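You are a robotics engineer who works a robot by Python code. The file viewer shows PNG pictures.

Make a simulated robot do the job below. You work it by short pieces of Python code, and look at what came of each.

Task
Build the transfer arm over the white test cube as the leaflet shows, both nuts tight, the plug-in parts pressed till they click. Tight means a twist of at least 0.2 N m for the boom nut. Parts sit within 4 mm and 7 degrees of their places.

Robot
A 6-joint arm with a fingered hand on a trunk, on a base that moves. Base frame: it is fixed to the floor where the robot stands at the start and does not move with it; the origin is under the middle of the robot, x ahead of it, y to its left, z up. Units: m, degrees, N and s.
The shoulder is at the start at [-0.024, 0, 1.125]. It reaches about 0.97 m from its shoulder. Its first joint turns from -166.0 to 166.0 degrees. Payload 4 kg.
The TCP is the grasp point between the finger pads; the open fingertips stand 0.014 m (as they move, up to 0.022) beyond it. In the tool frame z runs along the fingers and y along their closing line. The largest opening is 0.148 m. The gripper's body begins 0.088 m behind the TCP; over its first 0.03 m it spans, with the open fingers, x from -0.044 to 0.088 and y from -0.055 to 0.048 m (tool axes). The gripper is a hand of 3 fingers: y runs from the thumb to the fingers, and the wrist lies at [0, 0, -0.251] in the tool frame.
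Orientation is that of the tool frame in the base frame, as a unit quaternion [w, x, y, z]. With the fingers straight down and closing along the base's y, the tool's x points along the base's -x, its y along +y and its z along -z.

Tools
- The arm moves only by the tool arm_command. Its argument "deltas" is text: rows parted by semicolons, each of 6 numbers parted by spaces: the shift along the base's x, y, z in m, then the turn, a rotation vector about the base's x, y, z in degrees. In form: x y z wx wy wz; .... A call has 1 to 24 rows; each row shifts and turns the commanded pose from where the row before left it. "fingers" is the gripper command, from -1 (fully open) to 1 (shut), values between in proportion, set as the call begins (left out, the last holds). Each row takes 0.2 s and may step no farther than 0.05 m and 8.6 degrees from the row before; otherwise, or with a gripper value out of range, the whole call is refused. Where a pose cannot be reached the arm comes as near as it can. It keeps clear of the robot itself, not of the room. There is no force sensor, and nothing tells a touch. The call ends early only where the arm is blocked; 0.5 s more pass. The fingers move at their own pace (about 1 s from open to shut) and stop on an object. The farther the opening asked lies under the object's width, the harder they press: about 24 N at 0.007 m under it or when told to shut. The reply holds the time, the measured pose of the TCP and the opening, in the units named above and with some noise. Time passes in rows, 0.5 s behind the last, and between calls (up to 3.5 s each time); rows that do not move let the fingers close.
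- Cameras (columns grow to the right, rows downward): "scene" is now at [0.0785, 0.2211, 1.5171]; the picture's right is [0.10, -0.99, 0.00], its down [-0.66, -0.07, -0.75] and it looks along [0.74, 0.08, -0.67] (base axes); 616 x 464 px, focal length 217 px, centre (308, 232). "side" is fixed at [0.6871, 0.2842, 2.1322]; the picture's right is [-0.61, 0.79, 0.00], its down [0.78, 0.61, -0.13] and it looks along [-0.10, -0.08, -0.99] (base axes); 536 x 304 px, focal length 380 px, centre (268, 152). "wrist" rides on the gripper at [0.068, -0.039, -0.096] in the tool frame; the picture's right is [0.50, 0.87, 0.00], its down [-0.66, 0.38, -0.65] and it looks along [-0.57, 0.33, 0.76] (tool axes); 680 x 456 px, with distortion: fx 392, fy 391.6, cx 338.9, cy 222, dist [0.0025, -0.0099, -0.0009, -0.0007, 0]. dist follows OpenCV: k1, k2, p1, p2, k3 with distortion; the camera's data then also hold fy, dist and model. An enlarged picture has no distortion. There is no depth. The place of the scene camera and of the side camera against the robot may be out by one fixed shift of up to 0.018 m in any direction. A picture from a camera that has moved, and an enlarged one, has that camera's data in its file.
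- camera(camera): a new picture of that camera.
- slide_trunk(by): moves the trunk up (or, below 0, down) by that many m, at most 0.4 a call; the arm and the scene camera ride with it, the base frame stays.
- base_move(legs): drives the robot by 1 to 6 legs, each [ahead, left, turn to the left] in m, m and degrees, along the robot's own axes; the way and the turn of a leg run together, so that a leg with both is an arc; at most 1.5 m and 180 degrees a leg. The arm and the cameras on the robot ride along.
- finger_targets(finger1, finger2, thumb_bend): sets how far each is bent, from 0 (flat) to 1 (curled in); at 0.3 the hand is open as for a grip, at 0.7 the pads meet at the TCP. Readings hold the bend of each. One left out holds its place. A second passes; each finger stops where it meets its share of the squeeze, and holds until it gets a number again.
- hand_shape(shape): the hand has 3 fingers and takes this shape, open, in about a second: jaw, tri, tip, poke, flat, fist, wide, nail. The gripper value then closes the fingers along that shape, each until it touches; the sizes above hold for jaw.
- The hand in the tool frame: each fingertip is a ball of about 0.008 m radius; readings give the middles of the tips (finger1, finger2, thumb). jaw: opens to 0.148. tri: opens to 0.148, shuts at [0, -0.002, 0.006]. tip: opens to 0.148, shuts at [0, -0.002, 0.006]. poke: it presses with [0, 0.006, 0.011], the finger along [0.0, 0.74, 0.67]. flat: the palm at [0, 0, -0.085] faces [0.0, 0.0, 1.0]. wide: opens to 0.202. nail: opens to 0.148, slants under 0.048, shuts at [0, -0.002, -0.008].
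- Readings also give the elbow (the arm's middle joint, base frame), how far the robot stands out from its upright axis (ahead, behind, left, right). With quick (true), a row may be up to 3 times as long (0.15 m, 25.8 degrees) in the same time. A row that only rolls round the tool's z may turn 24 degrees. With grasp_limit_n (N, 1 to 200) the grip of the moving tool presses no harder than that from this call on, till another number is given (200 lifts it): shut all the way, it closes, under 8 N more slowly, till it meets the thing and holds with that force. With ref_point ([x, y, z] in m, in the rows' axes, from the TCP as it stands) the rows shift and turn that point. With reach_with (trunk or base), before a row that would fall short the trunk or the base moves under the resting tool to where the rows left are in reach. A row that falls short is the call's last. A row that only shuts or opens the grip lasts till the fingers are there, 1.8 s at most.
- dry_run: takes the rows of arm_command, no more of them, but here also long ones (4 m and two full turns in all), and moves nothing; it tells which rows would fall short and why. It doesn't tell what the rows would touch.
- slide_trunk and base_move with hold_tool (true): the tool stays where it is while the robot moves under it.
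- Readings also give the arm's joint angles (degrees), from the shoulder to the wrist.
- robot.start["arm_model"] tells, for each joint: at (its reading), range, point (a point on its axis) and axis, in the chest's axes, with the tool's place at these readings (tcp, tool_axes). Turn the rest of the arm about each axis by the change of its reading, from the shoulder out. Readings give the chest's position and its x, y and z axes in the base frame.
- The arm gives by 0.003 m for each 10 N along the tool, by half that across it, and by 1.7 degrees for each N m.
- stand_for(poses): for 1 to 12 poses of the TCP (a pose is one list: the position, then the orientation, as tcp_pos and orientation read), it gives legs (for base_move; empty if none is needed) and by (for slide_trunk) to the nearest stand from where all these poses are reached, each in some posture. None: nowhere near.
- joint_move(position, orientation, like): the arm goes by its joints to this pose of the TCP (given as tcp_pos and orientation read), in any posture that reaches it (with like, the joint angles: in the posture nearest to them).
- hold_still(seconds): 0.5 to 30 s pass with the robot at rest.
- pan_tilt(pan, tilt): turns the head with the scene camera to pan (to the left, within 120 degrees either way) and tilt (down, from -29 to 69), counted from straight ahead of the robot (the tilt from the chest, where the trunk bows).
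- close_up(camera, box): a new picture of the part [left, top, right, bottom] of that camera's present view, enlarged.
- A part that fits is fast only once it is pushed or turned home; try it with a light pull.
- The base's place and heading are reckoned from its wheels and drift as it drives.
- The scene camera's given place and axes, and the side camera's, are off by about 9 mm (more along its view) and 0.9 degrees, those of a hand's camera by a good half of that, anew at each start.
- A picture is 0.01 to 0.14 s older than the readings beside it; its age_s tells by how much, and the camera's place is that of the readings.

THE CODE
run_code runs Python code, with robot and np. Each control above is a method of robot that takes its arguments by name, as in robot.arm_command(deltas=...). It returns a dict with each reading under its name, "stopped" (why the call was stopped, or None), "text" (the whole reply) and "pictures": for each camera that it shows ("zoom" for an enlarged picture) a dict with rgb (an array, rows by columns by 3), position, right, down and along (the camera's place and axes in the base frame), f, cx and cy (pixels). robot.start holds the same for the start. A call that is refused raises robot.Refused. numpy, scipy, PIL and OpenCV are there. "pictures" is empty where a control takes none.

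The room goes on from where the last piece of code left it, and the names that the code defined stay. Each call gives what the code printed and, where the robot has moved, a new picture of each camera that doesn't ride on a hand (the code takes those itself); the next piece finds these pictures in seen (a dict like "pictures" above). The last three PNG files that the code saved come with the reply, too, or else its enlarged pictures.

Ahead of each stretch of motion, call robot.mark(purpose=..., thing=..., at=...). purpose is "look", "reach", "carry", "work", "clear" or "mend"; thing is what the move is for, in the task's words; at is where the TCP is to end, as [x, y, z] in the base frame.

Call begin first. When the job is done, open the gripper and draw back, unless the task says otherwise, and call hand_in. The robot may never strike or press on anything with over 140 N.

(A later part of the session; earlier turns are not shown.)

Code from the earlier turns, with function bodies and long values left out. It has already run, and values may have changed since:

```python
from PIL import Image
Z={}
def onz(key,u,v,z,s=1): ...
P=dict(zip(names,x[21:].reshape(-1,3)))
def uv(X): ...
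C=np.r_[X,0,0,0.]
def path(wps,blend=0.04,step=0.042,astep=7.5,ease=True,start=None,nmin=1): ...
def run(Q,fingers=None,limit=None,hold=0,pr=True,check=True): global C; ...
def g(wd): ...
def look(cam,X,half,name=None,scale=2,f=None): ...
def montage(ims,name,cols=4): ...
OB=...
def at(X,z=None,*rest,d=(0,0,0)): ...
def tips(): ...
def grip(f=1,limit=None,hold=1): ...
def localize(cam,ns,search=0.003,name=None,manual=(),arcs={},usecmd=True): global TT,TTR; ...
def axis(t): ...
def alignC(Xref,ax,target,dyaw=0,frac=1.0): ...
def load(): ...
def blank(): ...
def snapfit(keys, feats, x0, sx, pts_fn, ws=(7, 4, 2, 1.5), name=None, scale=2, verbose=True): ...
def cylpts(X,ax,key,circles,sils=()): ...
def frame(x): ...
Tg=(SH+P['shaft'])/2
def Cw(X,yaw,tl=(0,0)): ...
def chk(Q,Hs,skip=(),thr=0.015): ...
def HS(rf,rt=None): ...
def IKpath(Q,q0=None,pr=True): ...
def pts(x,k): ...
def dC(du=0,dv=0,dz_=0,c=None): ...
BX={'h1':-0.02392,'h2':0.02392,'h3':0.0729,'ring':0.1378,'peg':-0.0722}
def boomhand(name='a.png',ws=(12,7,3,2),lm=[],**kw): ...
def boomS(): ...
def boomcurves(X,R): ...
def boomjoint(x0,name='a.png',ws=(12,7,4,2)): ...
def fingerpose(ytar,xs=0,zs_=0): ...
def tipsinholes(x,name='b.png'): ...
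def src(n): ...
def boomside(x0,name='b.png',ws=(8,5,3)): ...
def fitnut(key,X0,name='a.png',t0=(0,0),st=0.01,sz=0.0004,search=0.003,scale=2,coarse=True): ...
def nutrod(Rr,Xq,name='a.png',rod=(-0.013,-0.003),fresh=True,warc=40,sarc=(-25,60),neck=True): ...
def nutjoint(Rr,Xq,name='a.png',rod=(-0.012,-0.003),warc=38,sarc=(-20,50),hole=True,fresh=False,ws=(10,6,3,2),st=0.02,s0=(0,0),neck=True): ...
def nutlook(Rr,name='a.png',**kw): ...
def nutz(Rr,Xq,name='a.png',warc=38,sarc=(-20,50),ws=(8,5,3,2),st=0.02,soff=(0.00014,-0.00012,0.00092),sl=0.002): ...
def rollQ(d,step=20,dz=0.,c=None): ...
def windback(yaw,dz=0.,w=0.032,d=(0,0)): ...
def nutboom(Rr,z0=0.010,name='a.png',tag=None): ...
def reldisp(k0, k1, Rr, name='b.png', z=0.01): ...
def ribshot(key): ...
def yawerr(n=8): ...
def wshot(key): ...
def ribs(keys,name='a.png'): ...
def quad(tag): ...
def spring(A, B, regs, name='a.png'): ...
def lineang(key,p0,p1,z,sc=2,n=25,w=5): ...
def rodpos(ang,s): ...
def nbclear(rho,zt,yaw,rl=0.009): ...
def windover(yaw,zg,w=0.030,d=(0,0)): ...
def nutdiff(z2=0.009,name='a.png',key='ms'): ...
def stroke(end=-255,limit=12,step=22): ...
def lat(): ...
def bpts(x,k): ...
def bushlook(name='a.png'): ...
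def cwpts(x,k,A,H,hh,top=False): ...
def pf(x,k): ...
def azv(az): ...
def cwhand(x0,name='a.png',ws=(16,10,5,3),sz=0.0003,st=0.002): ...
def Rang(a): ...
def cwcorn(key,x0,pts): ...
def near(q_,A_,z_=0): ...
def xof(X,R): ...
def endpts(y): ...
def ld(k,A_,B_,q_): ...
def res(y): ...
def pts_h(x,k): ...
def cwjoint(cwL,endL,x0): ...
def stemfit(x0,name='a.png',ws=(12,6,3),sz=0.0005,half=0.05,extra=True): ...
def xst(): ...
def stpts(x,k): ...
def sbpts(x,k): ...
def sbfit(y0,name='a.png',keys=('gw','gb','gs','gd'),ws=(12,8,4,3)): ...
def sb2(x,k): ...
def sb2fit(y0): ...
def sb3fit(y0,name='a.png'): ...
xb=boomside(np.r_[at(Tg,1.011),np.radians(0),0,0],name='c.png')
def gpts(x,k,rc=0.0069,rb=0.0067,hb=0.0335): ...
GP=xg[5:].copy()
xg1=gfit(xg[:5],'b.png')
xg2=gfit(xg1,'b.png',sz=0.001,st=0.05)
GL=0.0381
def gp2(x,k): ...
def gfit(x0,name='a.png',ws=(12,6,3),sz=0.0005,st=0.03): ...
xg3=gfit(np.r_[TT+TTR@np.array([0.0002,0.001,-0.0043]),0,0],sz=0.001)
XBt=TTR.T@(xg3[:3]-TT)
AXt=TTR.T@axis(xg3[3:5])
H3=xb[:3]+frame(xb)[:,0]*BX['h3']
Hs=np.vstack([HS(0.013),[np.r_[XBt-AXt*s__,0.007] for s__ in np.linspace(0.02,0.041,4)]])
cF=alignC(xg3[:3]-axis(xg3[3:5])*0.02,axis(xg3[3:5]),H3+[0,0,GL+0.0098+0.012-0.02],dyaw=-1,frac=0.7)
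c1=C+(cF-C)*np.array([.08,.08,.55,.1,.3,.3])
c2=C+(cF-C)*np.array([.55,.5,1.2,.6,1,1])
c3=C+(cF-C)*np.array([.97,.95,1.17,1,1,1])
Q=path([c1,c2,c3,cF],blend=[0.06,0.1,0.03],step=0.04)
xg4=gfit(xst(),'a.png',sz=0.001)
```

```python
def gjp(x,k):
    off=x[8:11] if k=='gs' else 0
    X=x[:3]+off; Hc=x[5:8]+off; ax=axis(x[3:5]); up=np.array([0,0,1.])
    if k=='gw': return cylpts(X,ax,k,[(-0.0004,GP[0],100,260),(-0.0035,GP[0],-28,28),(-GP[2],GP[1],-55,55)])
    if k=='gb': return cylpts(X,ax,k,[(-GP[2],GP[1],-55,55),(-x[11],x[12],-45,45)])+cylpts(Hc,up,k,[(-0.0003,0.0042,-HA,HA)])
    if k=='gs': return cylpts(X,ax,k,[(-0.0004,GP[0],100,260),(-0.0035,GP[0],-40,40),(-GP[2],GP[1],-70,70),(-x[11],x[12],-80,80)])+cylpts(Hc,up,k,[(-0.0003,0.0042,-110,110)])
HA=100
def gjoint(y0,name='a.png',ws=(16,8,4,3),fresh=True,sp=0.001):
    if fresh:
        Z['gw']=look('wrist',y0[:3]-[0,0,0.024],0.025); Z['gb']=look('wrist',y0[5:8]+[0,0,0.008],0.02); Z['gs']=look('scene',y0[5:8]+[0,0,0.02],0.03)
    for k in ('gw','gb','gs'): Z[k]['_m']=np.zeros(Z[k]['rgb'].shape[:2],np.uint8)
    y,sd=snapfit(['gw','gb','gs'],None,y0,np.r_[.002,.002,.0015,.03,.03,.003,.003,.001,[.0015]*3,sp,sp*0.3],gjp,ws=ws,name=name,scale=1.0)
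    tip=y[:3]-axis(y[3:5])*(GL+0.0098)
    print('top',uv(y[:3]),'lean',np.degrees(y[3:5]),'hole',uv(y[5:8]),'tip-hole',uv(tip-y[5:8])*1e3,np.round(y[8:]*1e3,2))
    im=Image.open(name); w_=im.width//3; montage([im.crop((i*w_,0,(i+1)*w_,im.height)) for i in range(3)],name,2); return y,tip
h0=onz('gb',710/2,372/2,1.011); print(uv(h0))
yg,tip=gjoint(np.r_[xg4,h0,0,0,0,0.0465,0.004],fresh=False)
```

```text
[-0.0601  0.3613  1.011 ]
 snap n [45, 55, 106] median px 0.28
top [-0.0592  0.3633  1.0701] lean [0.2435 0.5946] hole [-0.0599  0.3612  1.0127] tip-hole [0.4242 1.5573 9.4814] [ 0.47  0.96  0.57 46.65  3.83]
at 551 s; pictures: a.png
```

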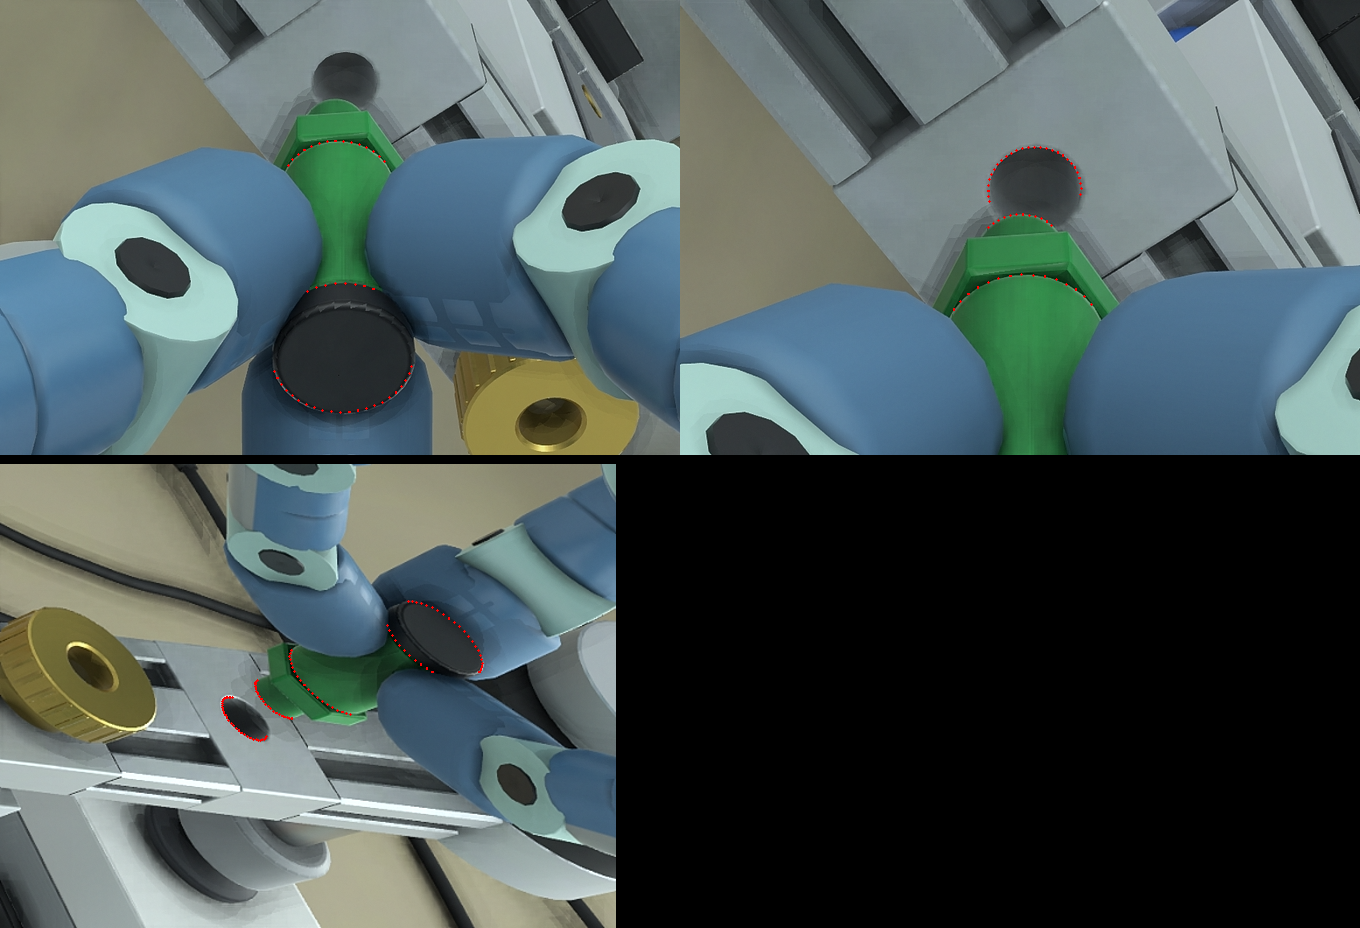

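```python
XBt=TTR.T@(yg[:3]-TT); AXt=TTR.T@axis(yg[3:5])
c1=dC(-0.0005,-0.0014,-0.006)
run(np.array([C,C+(c1-C)*[.8,.8,.5,0,0,0],c1]))
localize('wrist',[])
y0=yg.copy(); y0[:5]=xst(); y0[8:11]=0
HA=75
yg2,tip=gjoint(y0,sp=0.0002)
```

```text
t=551.4 tcp [0.3195 0.1882 1.0601] err mm [ 2.92 -1.4   1.76] yaw 45.25 (45.03) tilt [-1.11  0.95] w 0.0087 stop None
 resid [ 0. -0.  0.  0.  0.  0.]
 true tcp uvz [-0.0606  0.3629  1.0593] yaw 45.53 tilt [-1.11  0.94] true-cmd [ 2.22 -2.56  0.88]
 snap n [45, 48, 106] median px 0.25
top [-0.0598  0.362   1.0646] lean [0.808  0.8295] hole [-0.06    0.3615  1.0124] tip-hole [-0.3972 -0.209   4.2558] [ 0.57  0.3   0.39 46.77  3.82]
at 551 s; pictures: scene, side, a.png
```

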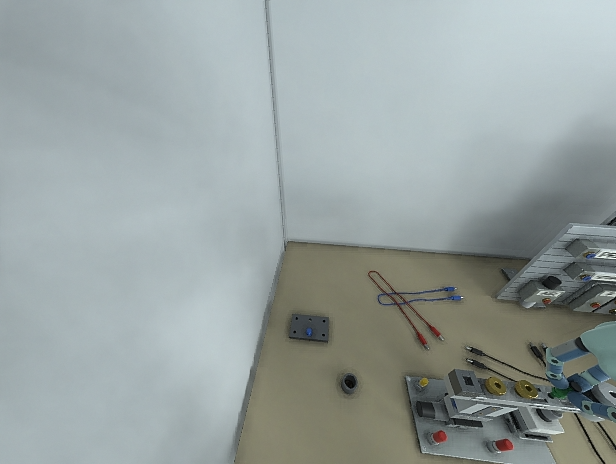

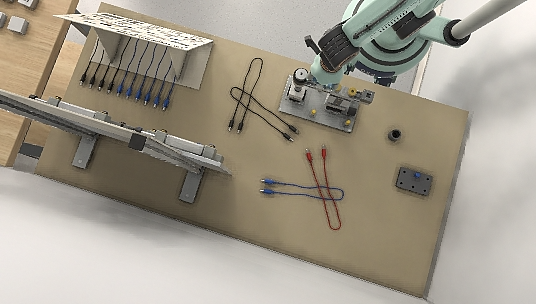

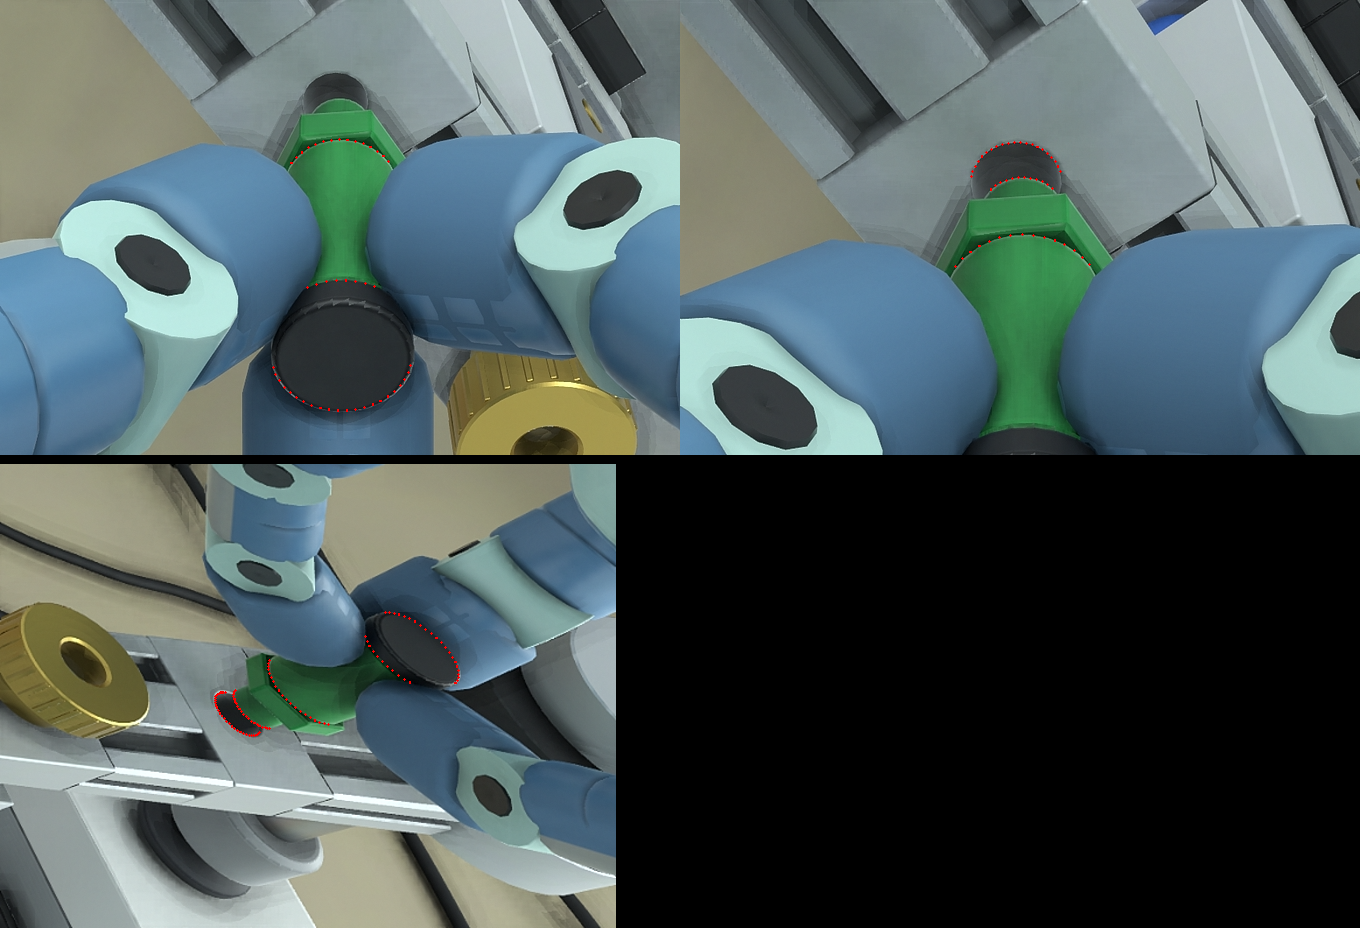

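```python
c1=dC(0.0003,0.0002,-0.002)
run(np.array([C,c1]+[c1-[0,0,d_,0,0,0] for d_ in (0.002,0.0045,0.007,0.0095)])); load(); tips()
localize('wrist',[])
xg5=gfit(xst(),'a.png',sz=0.001)
Z['gb']=look('wrist',H3+[0,0,0.008],0.02,'b.png')
Z['gs']=look('scene',H3+[0,0,0.02],0.03,'c.png')
```

```text
t=552.8 tcp [0.3194 0.1864 1.0473] err mm [ 2.46 -3.02  0.38] yaw 45.14 (45.03) tilt [-1.16  0.96] w 0.0095 stop None
z give mm -0.5 (~-2 N)
tips r [11.3 10.3 12. ] z [5.3 4.7 5.1] centre [ 0.61 -0.82] R-8 3.21 bend [0.68, 0.69, 0.67]
 resid [ 0.  0. -0.  0.  0.  0.]
 true tcp uvz [-0.0598  0.3627  1.0475] yaw 45.42 tilt [-1.17  0.95] true-cmd [ 2.09 -3.17  0.6 ]
 snap n [45] median px 0.20
top [-0.0589  0.3617  1.0532] lean [0.38 0.32] sd [0.08 0.3  0.39] [0.25 0.23] in tool [ 1.52 -0.4  -5.71]
at 553 s; pictures: scene, side, a.png, b.png, c.png
```

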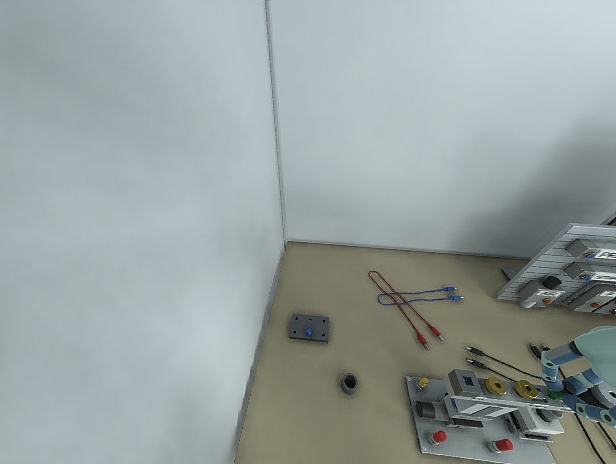

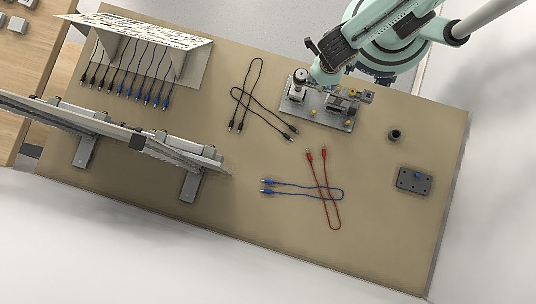

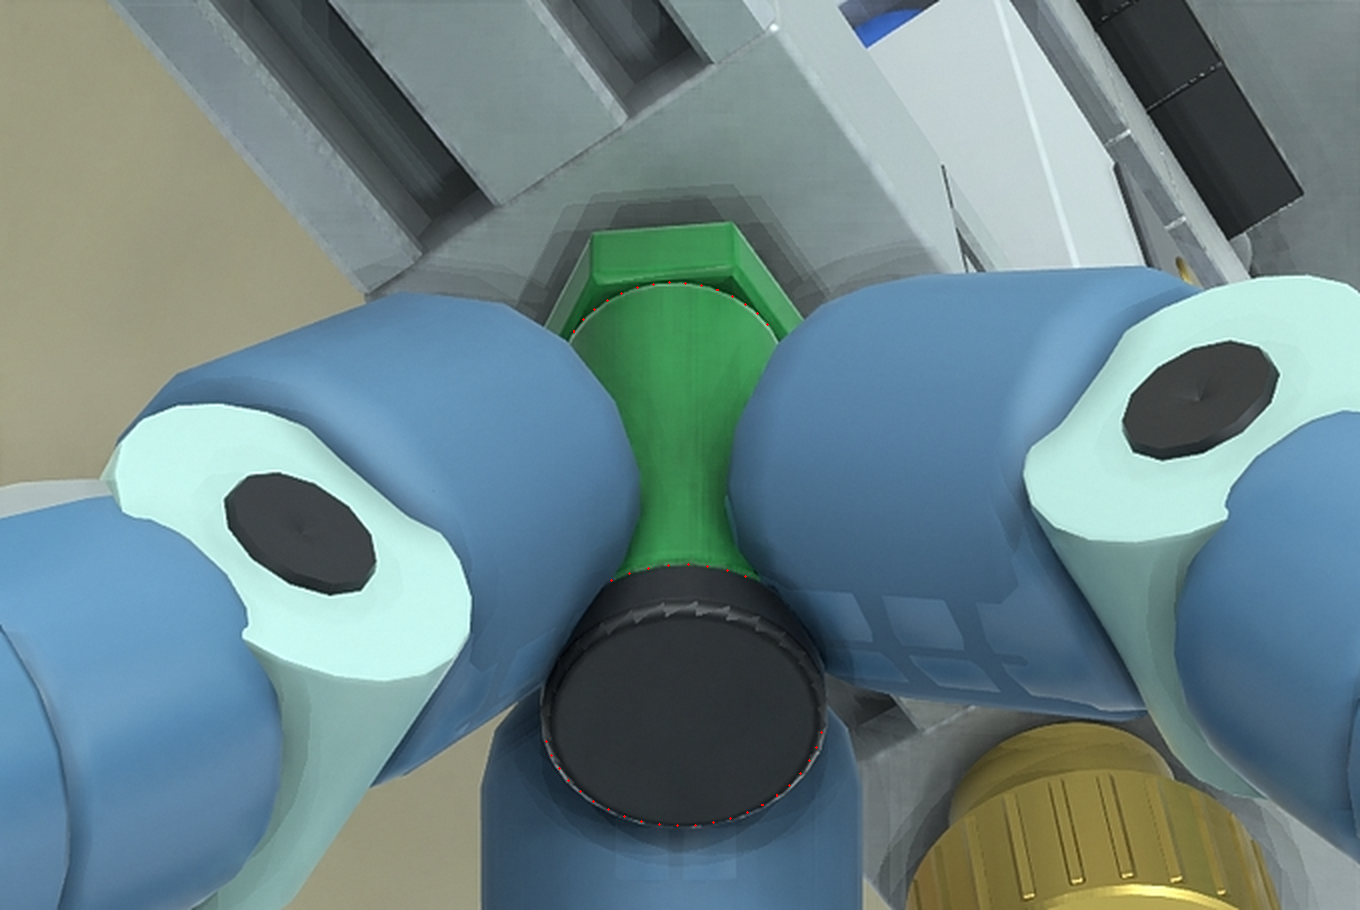

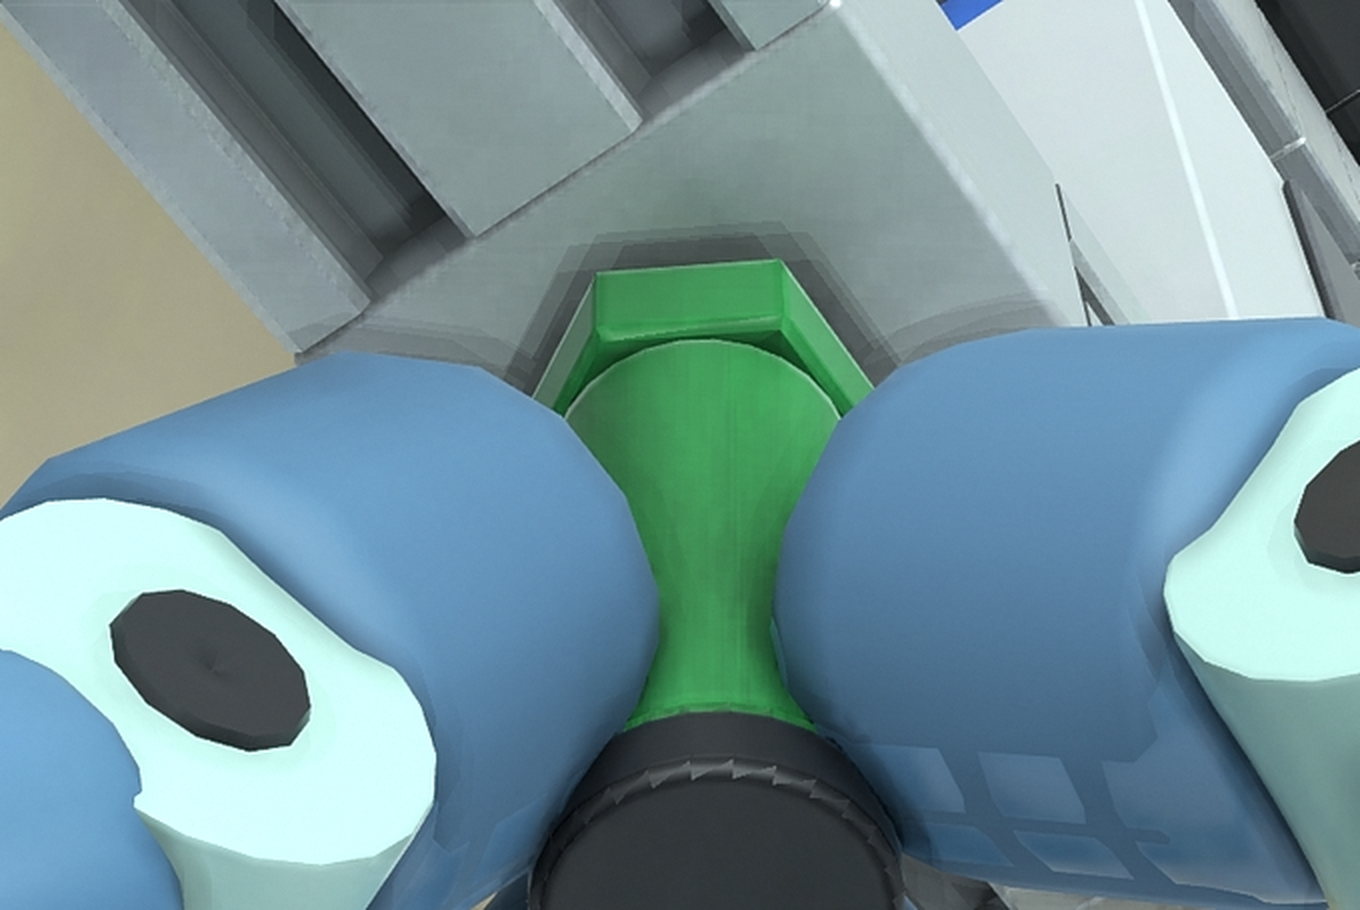

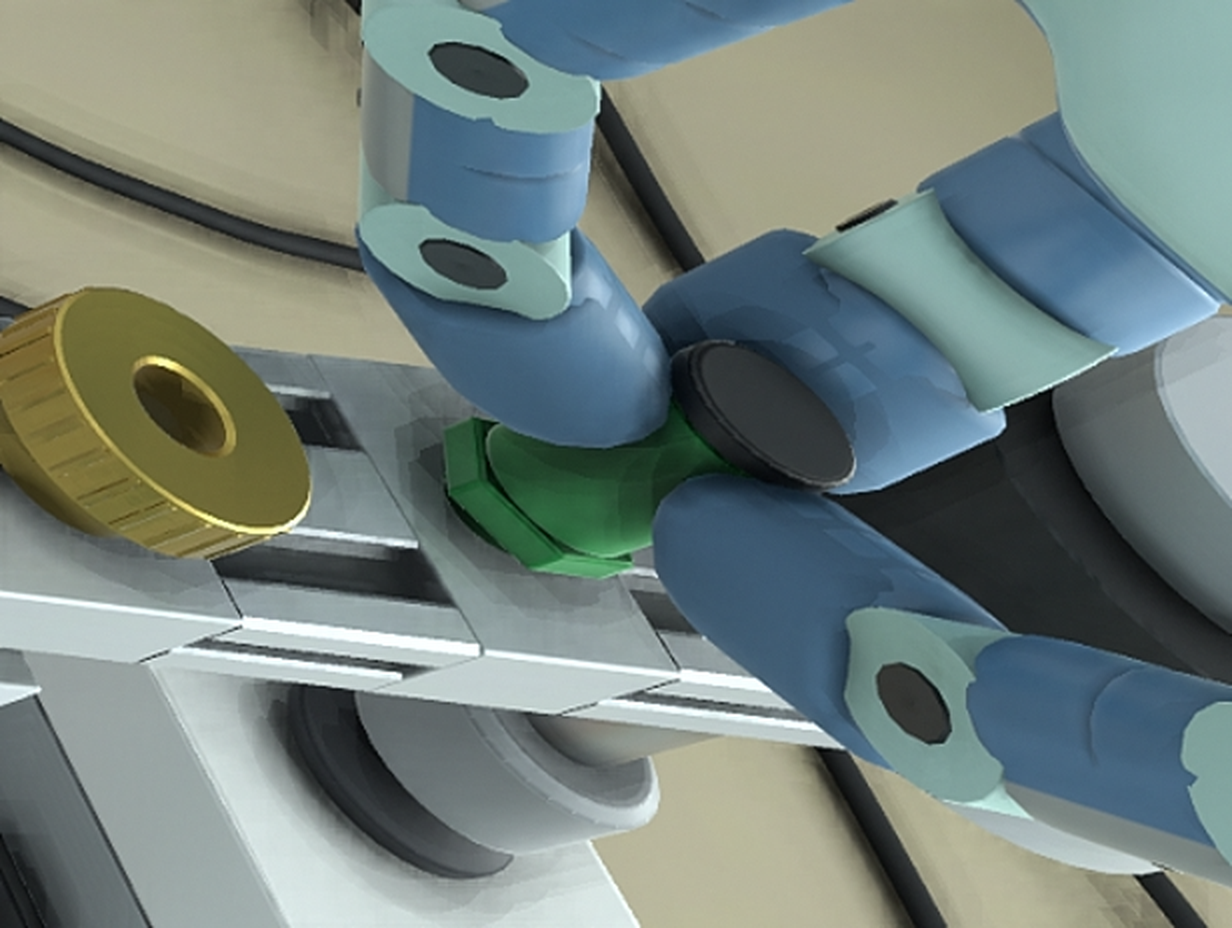

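```python
Z['g0']=Z['gs']; Z['w0']=Z['gb']
robot.mark(purpose='work',thing='green plug',at=[float(v) for v in H3+[0,0,0.033]])
run(np.array([C]+[dC(0.0012*d_/0.01,0,-d_) for d_ in (0.0025,0.005,0.0075,0.010)])); load(); tips()
localize('wrist',[],usecmd=False)
xg6=gfit(xst(),'a.png',sz=0.002)
Z['w1']=look('wrist',H3+[0,0,0.008],0.02,'b.png')
Z['g1']=look('scene',H3+[0,0,0.02],0.03,'c.png')
```

```text
t=553.9 tcp [0.3194 0.1846 1.0424] err mm [ 2.09 -3.68  5.56] yaw 45.19 (45.03) tilt [-1.23  0.77] w 0.0099 stop None
z give mm 4.5 (~15 N)
tips r [11.2 10.3 10.7] z [4.8 4.7 5.3] centre [ 0.53 -0.01] R-8 2.73 bend [0.69, 0.7, 0.67]
 resid [0. 0. 0. 0. 0. 0.]
 true tcp uvz [-0.0582  0.363   1.0422] yaw 45.48 tilt [-1.23  0.76] true-cmd [ 2.44 -3.48  5.34]
 snap n [45] median px 0.24
top [-0.0569  0.3618  1.0491] lean [0.97 0.07] sd [0.1  0.34 0.44] [0.27 0.26] in tool [ 1.79 -0.74 -6.86]
at 554 s; pictures: scene, side, a.png, b.png, c.png
```

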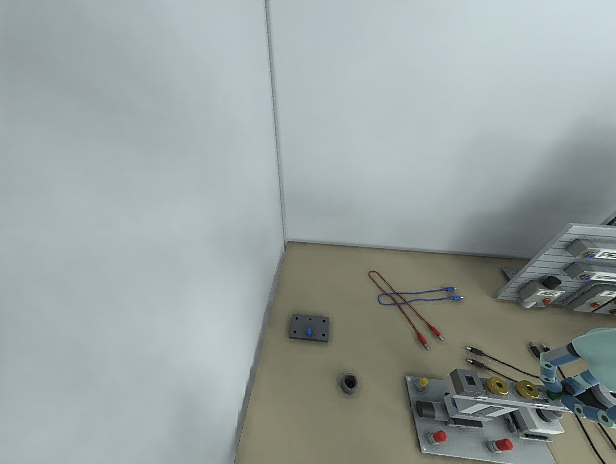

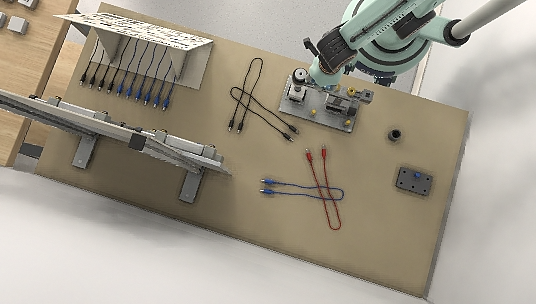

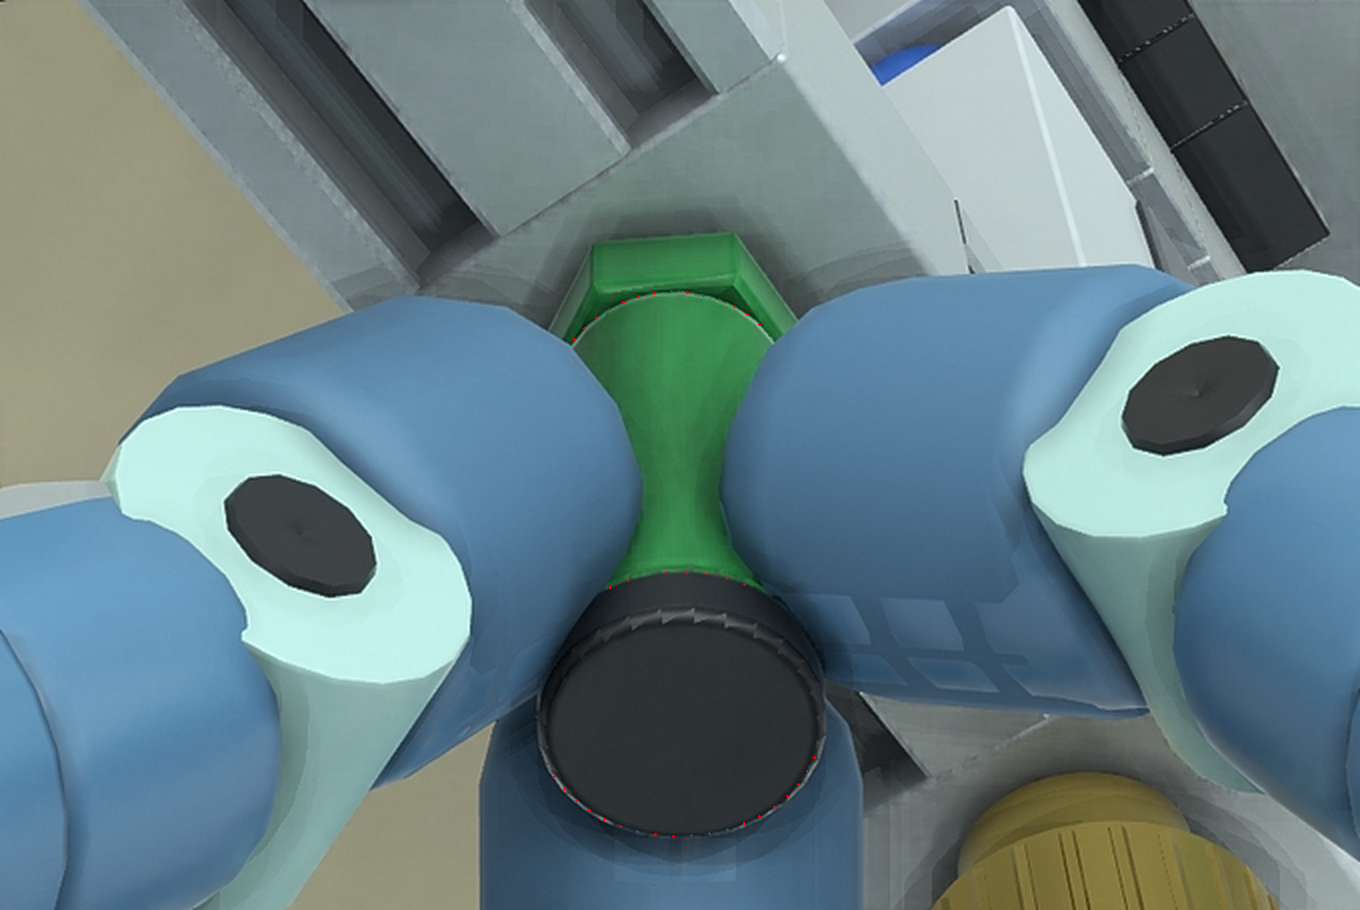

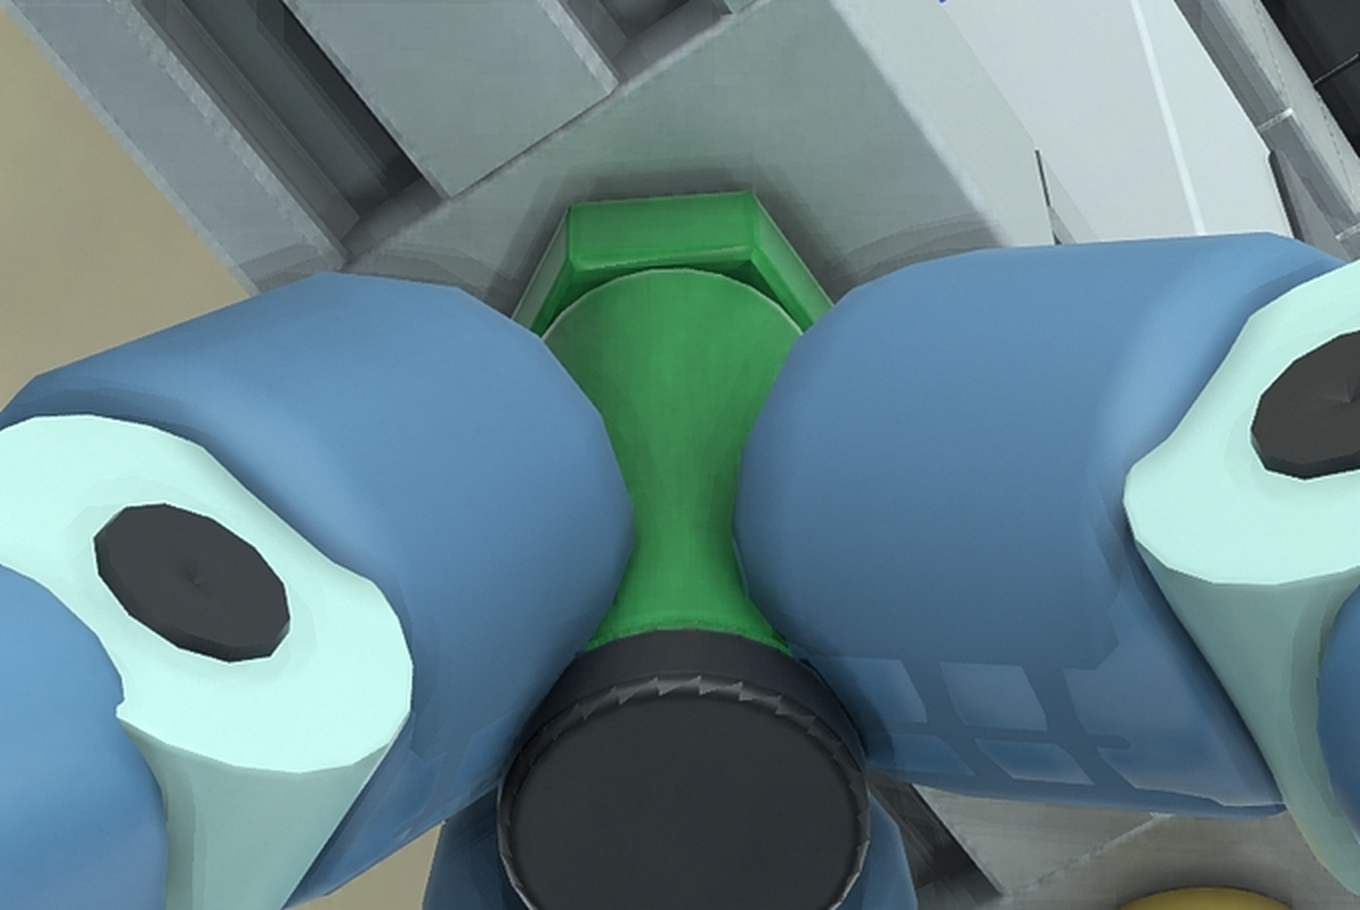

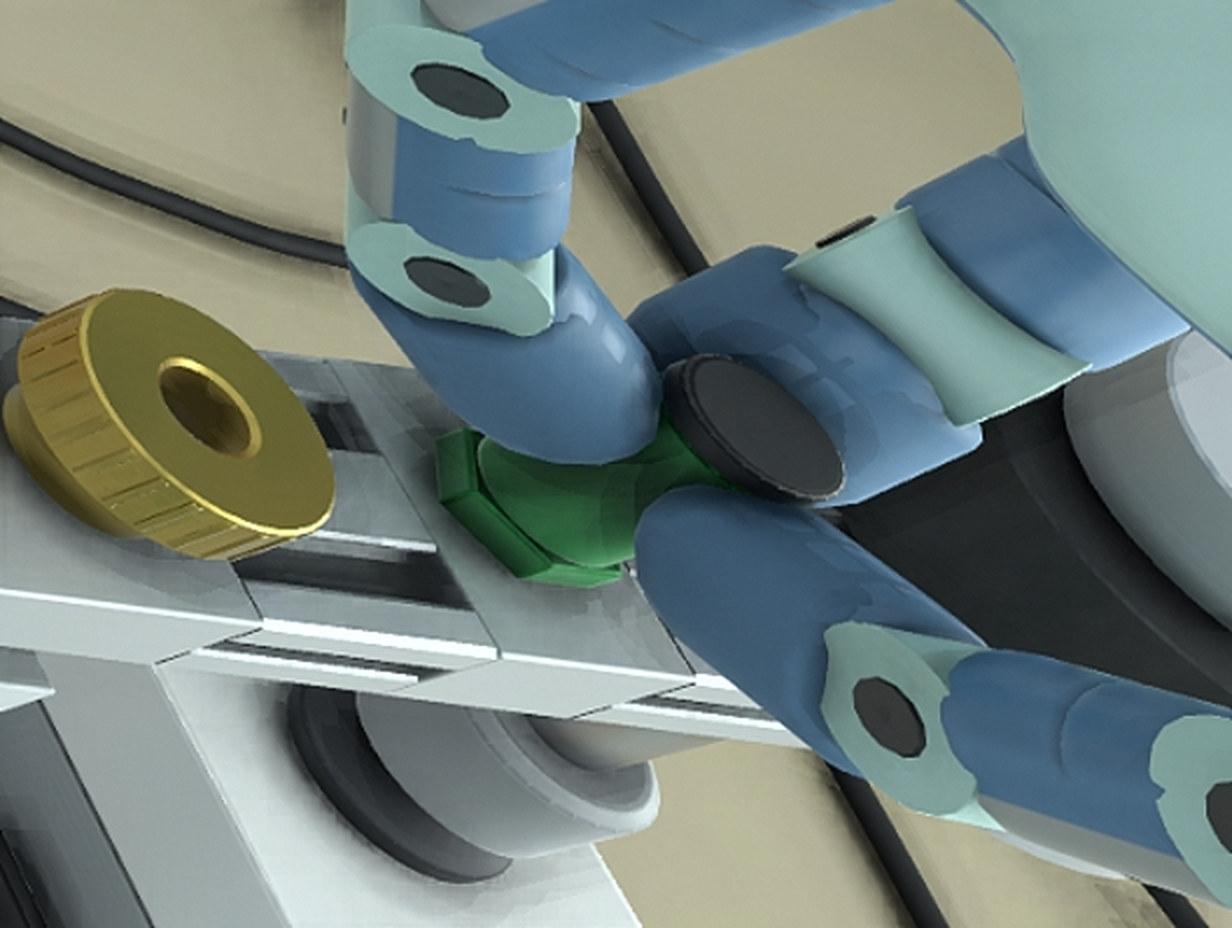

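```python
run(np.array([C]+[dC(-0.0018*d_/0.0092,0,d_) for d_ in (0.003,0.0062,0.0092)])); load(); tips()
localize('wrist',[],usecmd=False)
xg7=gfit(xst(),'a.png',sz=0.002)
Z['w2']=look('wrist',H3+[0,0,0.008],0.02,'b.png')
Z['g2']=look('scene',H3+[0,0,0.02],0.03,'c.png')
```

```text
t=555.0 tcp [0.3193 0.1883 1.0446] err mm [ 2.57 -1.69 -1.5 ] yaw 45.21 (45.03) tilt [-1.01  0.91] w 0.0092 stop None
z give mm -3.1 (~-10 N)
tips r [11.5 10.3 11. ] z [4.9 4.7 5.6] centre [ 0.73 -0.09] R-8 2.94 bend [0.68, 0.69, 0.67]
 resid [ 0. -0. -0.  0.  0.  0.]
 true tcp uvz [-0.0613  0.3634  1.0438] yaw 45.50 tilt [-1.02  0.9 ] true-cmd [ 2.44 -2.08 -2.29]
 snap n [45] median px 0.21
top [-0.0602  0.3623  1.0496] lean [-0.12 -0.04] sd [0.08 0.3  0.37] [0.24 0.24] in tool [ 1.69 -0.53 -5.81]
at 555 s; pictures: scene, side, a.png, b.png, c.png
```

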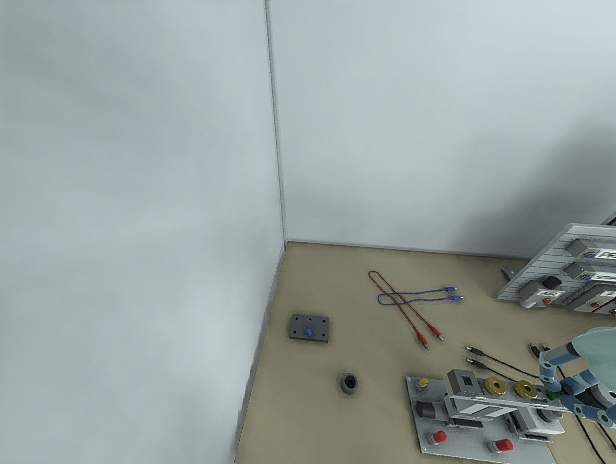

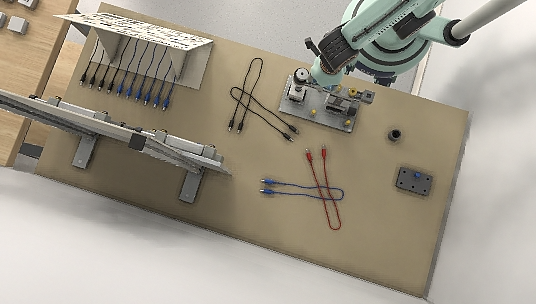

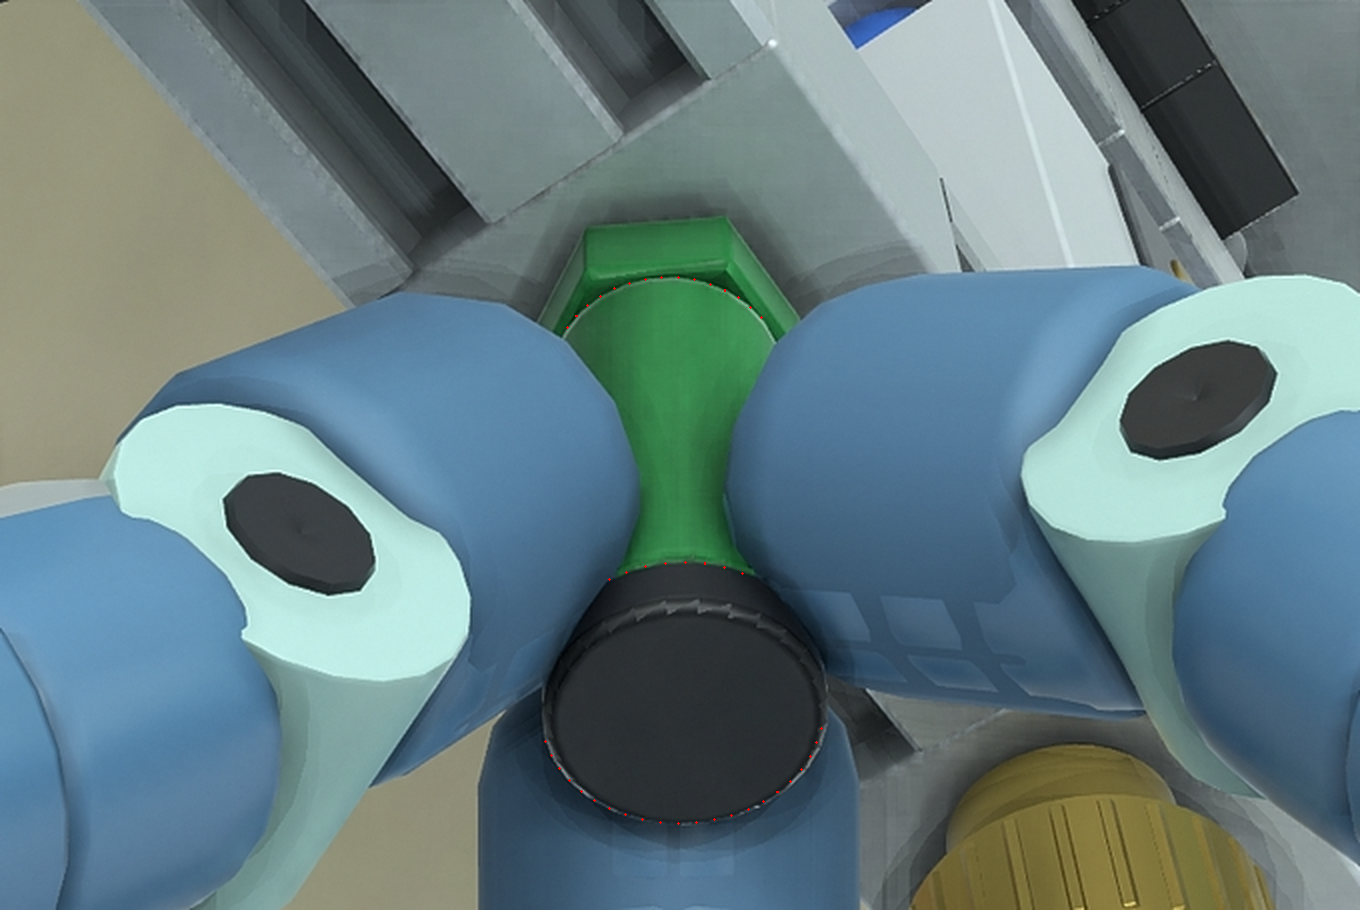

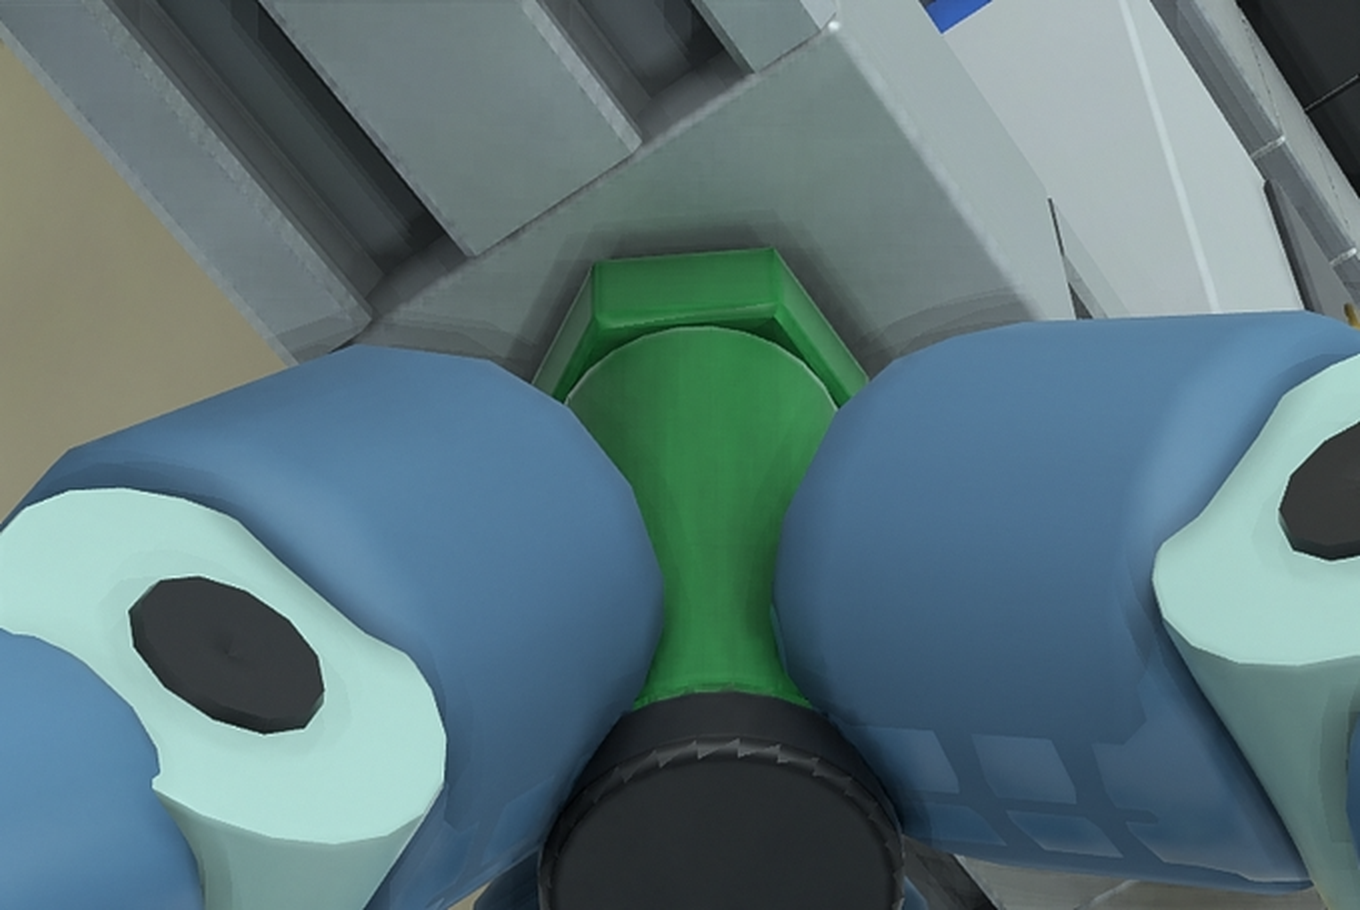

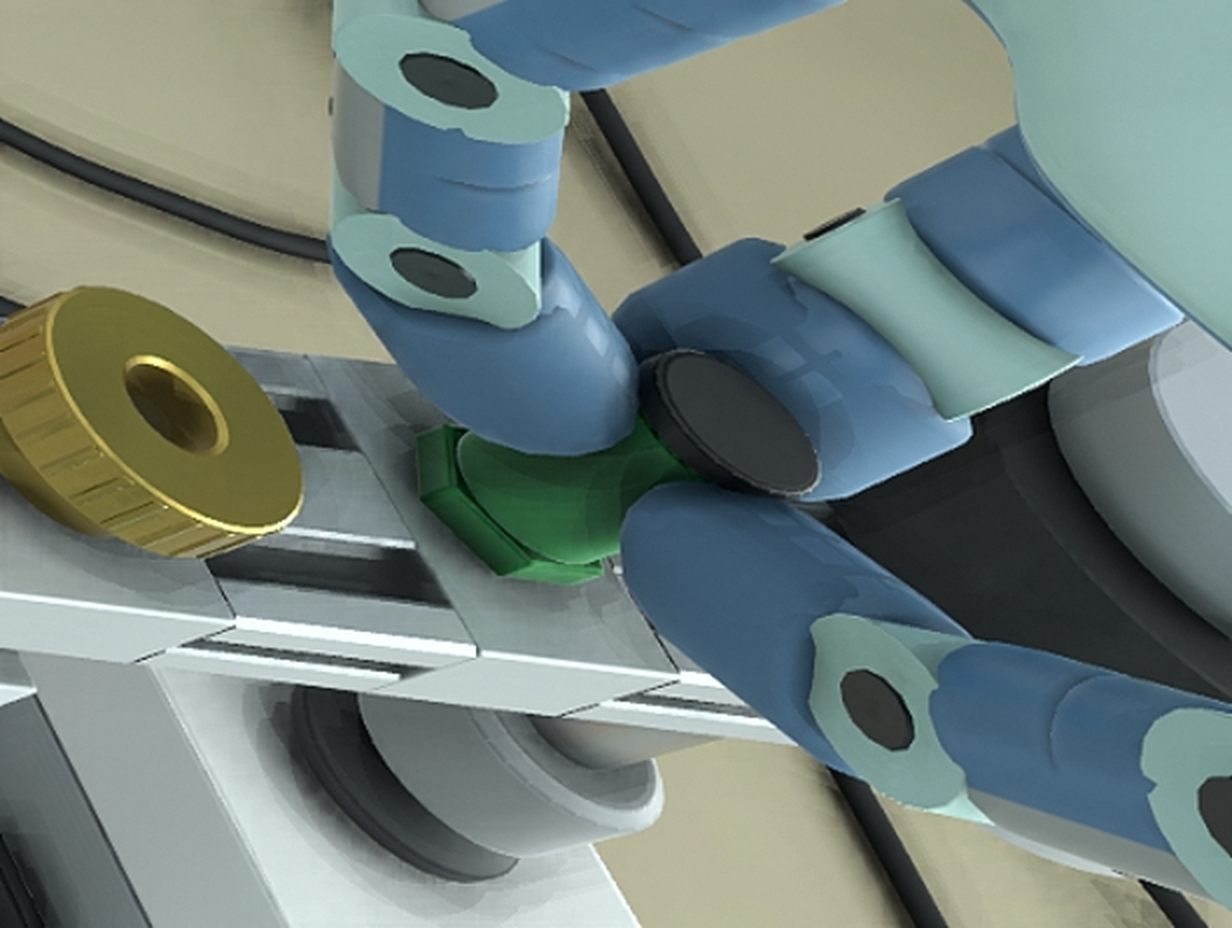

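```python
OB['green']=[(H3[:2].copy(),0.007,1.05)]
robot.mark(purpose='clear',thing='green plug',at=[float(v) for v in TT+[0,0,0.035]])
c0=dC(0.0006,0,-0.0025)
chk(np.array([c0,c0+[0,0,0.03,0,0,0]]),HS(0.021),skip=('boom',),thr=0.02)
run(np.array([C,c0,c0]),fingers=g(0.027),hold=1); tips()
Xb=np.array(at(P['bplug'],0.8349-0.0062+0.0058))
cS=Cw(Xb+[0,0,0.028],42)
c1=C+[0,0,0.042,0,0,0]; c2=C+(cS-C)*np.array([.5,.55,0,.5,.5,.5]); c2[2]=1.085; c3=cS+(C-cS)*np.array([.05,.05,0,0,0,0]); c3[2]=0.92
Q=path([c1,c2,c3,cS],blend=[0.012,0.1,0.04],step=0.04)
chk(Q[2:],HS(0.022),thr=0.03); IKpath(Q); blank()
```

```text
1 rows; near {'stem': 8.2, 'green': 5.3, 'nutR': 11.7, 'bushB': 10.4}
t=556.0 tcp [0.3188 0.1867 1.0453] err mm [ 1.94 -2.66  1.77] yaw 45.21 (45.03) tilt [-1.09  0.98] w 0.0282 stop None
tips r [22.5 21.5 22.2] z [6.3 6.3 6.3] centre [ 0.56 -0.13] R-8 14.07 bend [0.63, 0.63, 0.62]
14 rows; near {'green': 24.3, 'bplug': 18.0}
 min [ -31.  -17.  110.   -8.   38. -155.] max [ 38.  25. 127.   5.  66. -75.   0.] end [-31.  25. 110.  -8.  38. -75.]
at 556 s; pictures: scene, side, n.png
```

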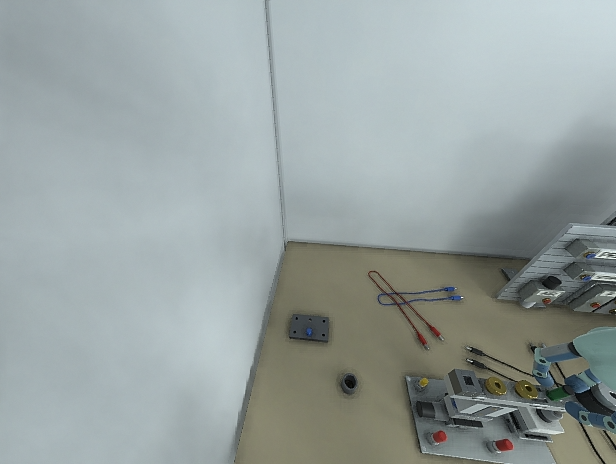

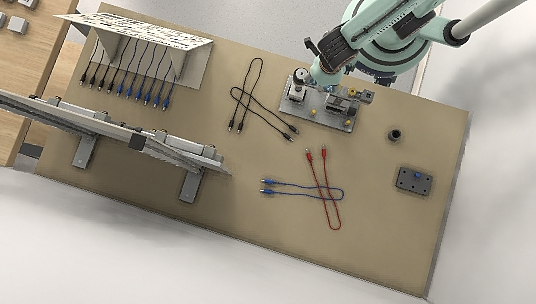

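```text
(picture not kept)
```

```python
robot.mark(purpose='reach',thing='blue plug',at=[float(v) for v in Xb])
run(Q); tips()
localize('wrist',[])
Z['gw']=look('wrist',P['bplug']-[0,0,0.01],0.02,'a.png')
Z['gs']=look('scene',P['bplug']-[0,0,0.01],0.02,'b.png')
xb=boomside(np.r_[at(Tg,1.011),np.radians(0),0,0],name='c.png')
```

```text
t=559.7 tcp [0.3133 0.6264 0.8636] err mm [ 3.06 -4.81  1.95] yaw 42.29 (42.03) tilt [0.22 0.21] w 0.028 stop None
tips r [22.5 21.5 20. ] z [6.3 6.3 5.8] centre [0.53 1.4 ] R-8 13.4 bend [0.63, 0.63, 0.62]
 resid [0. 0. 0. 0. 0. 0.]
 true tcp uvz [-0.4753  0.5113  0.8629] yaw 42.57 tilt [0.21 0.21] true-cmd [ 2.31 -3.77  1.26]
 snap n [167] median px 1.00
centre [ 0.08  0.54 -0.  ] ang -0.78 ring [0.0056 0.3612 1.011 ]
at 560 s; pictures: scene, side, a.png, b.png, c.png
```

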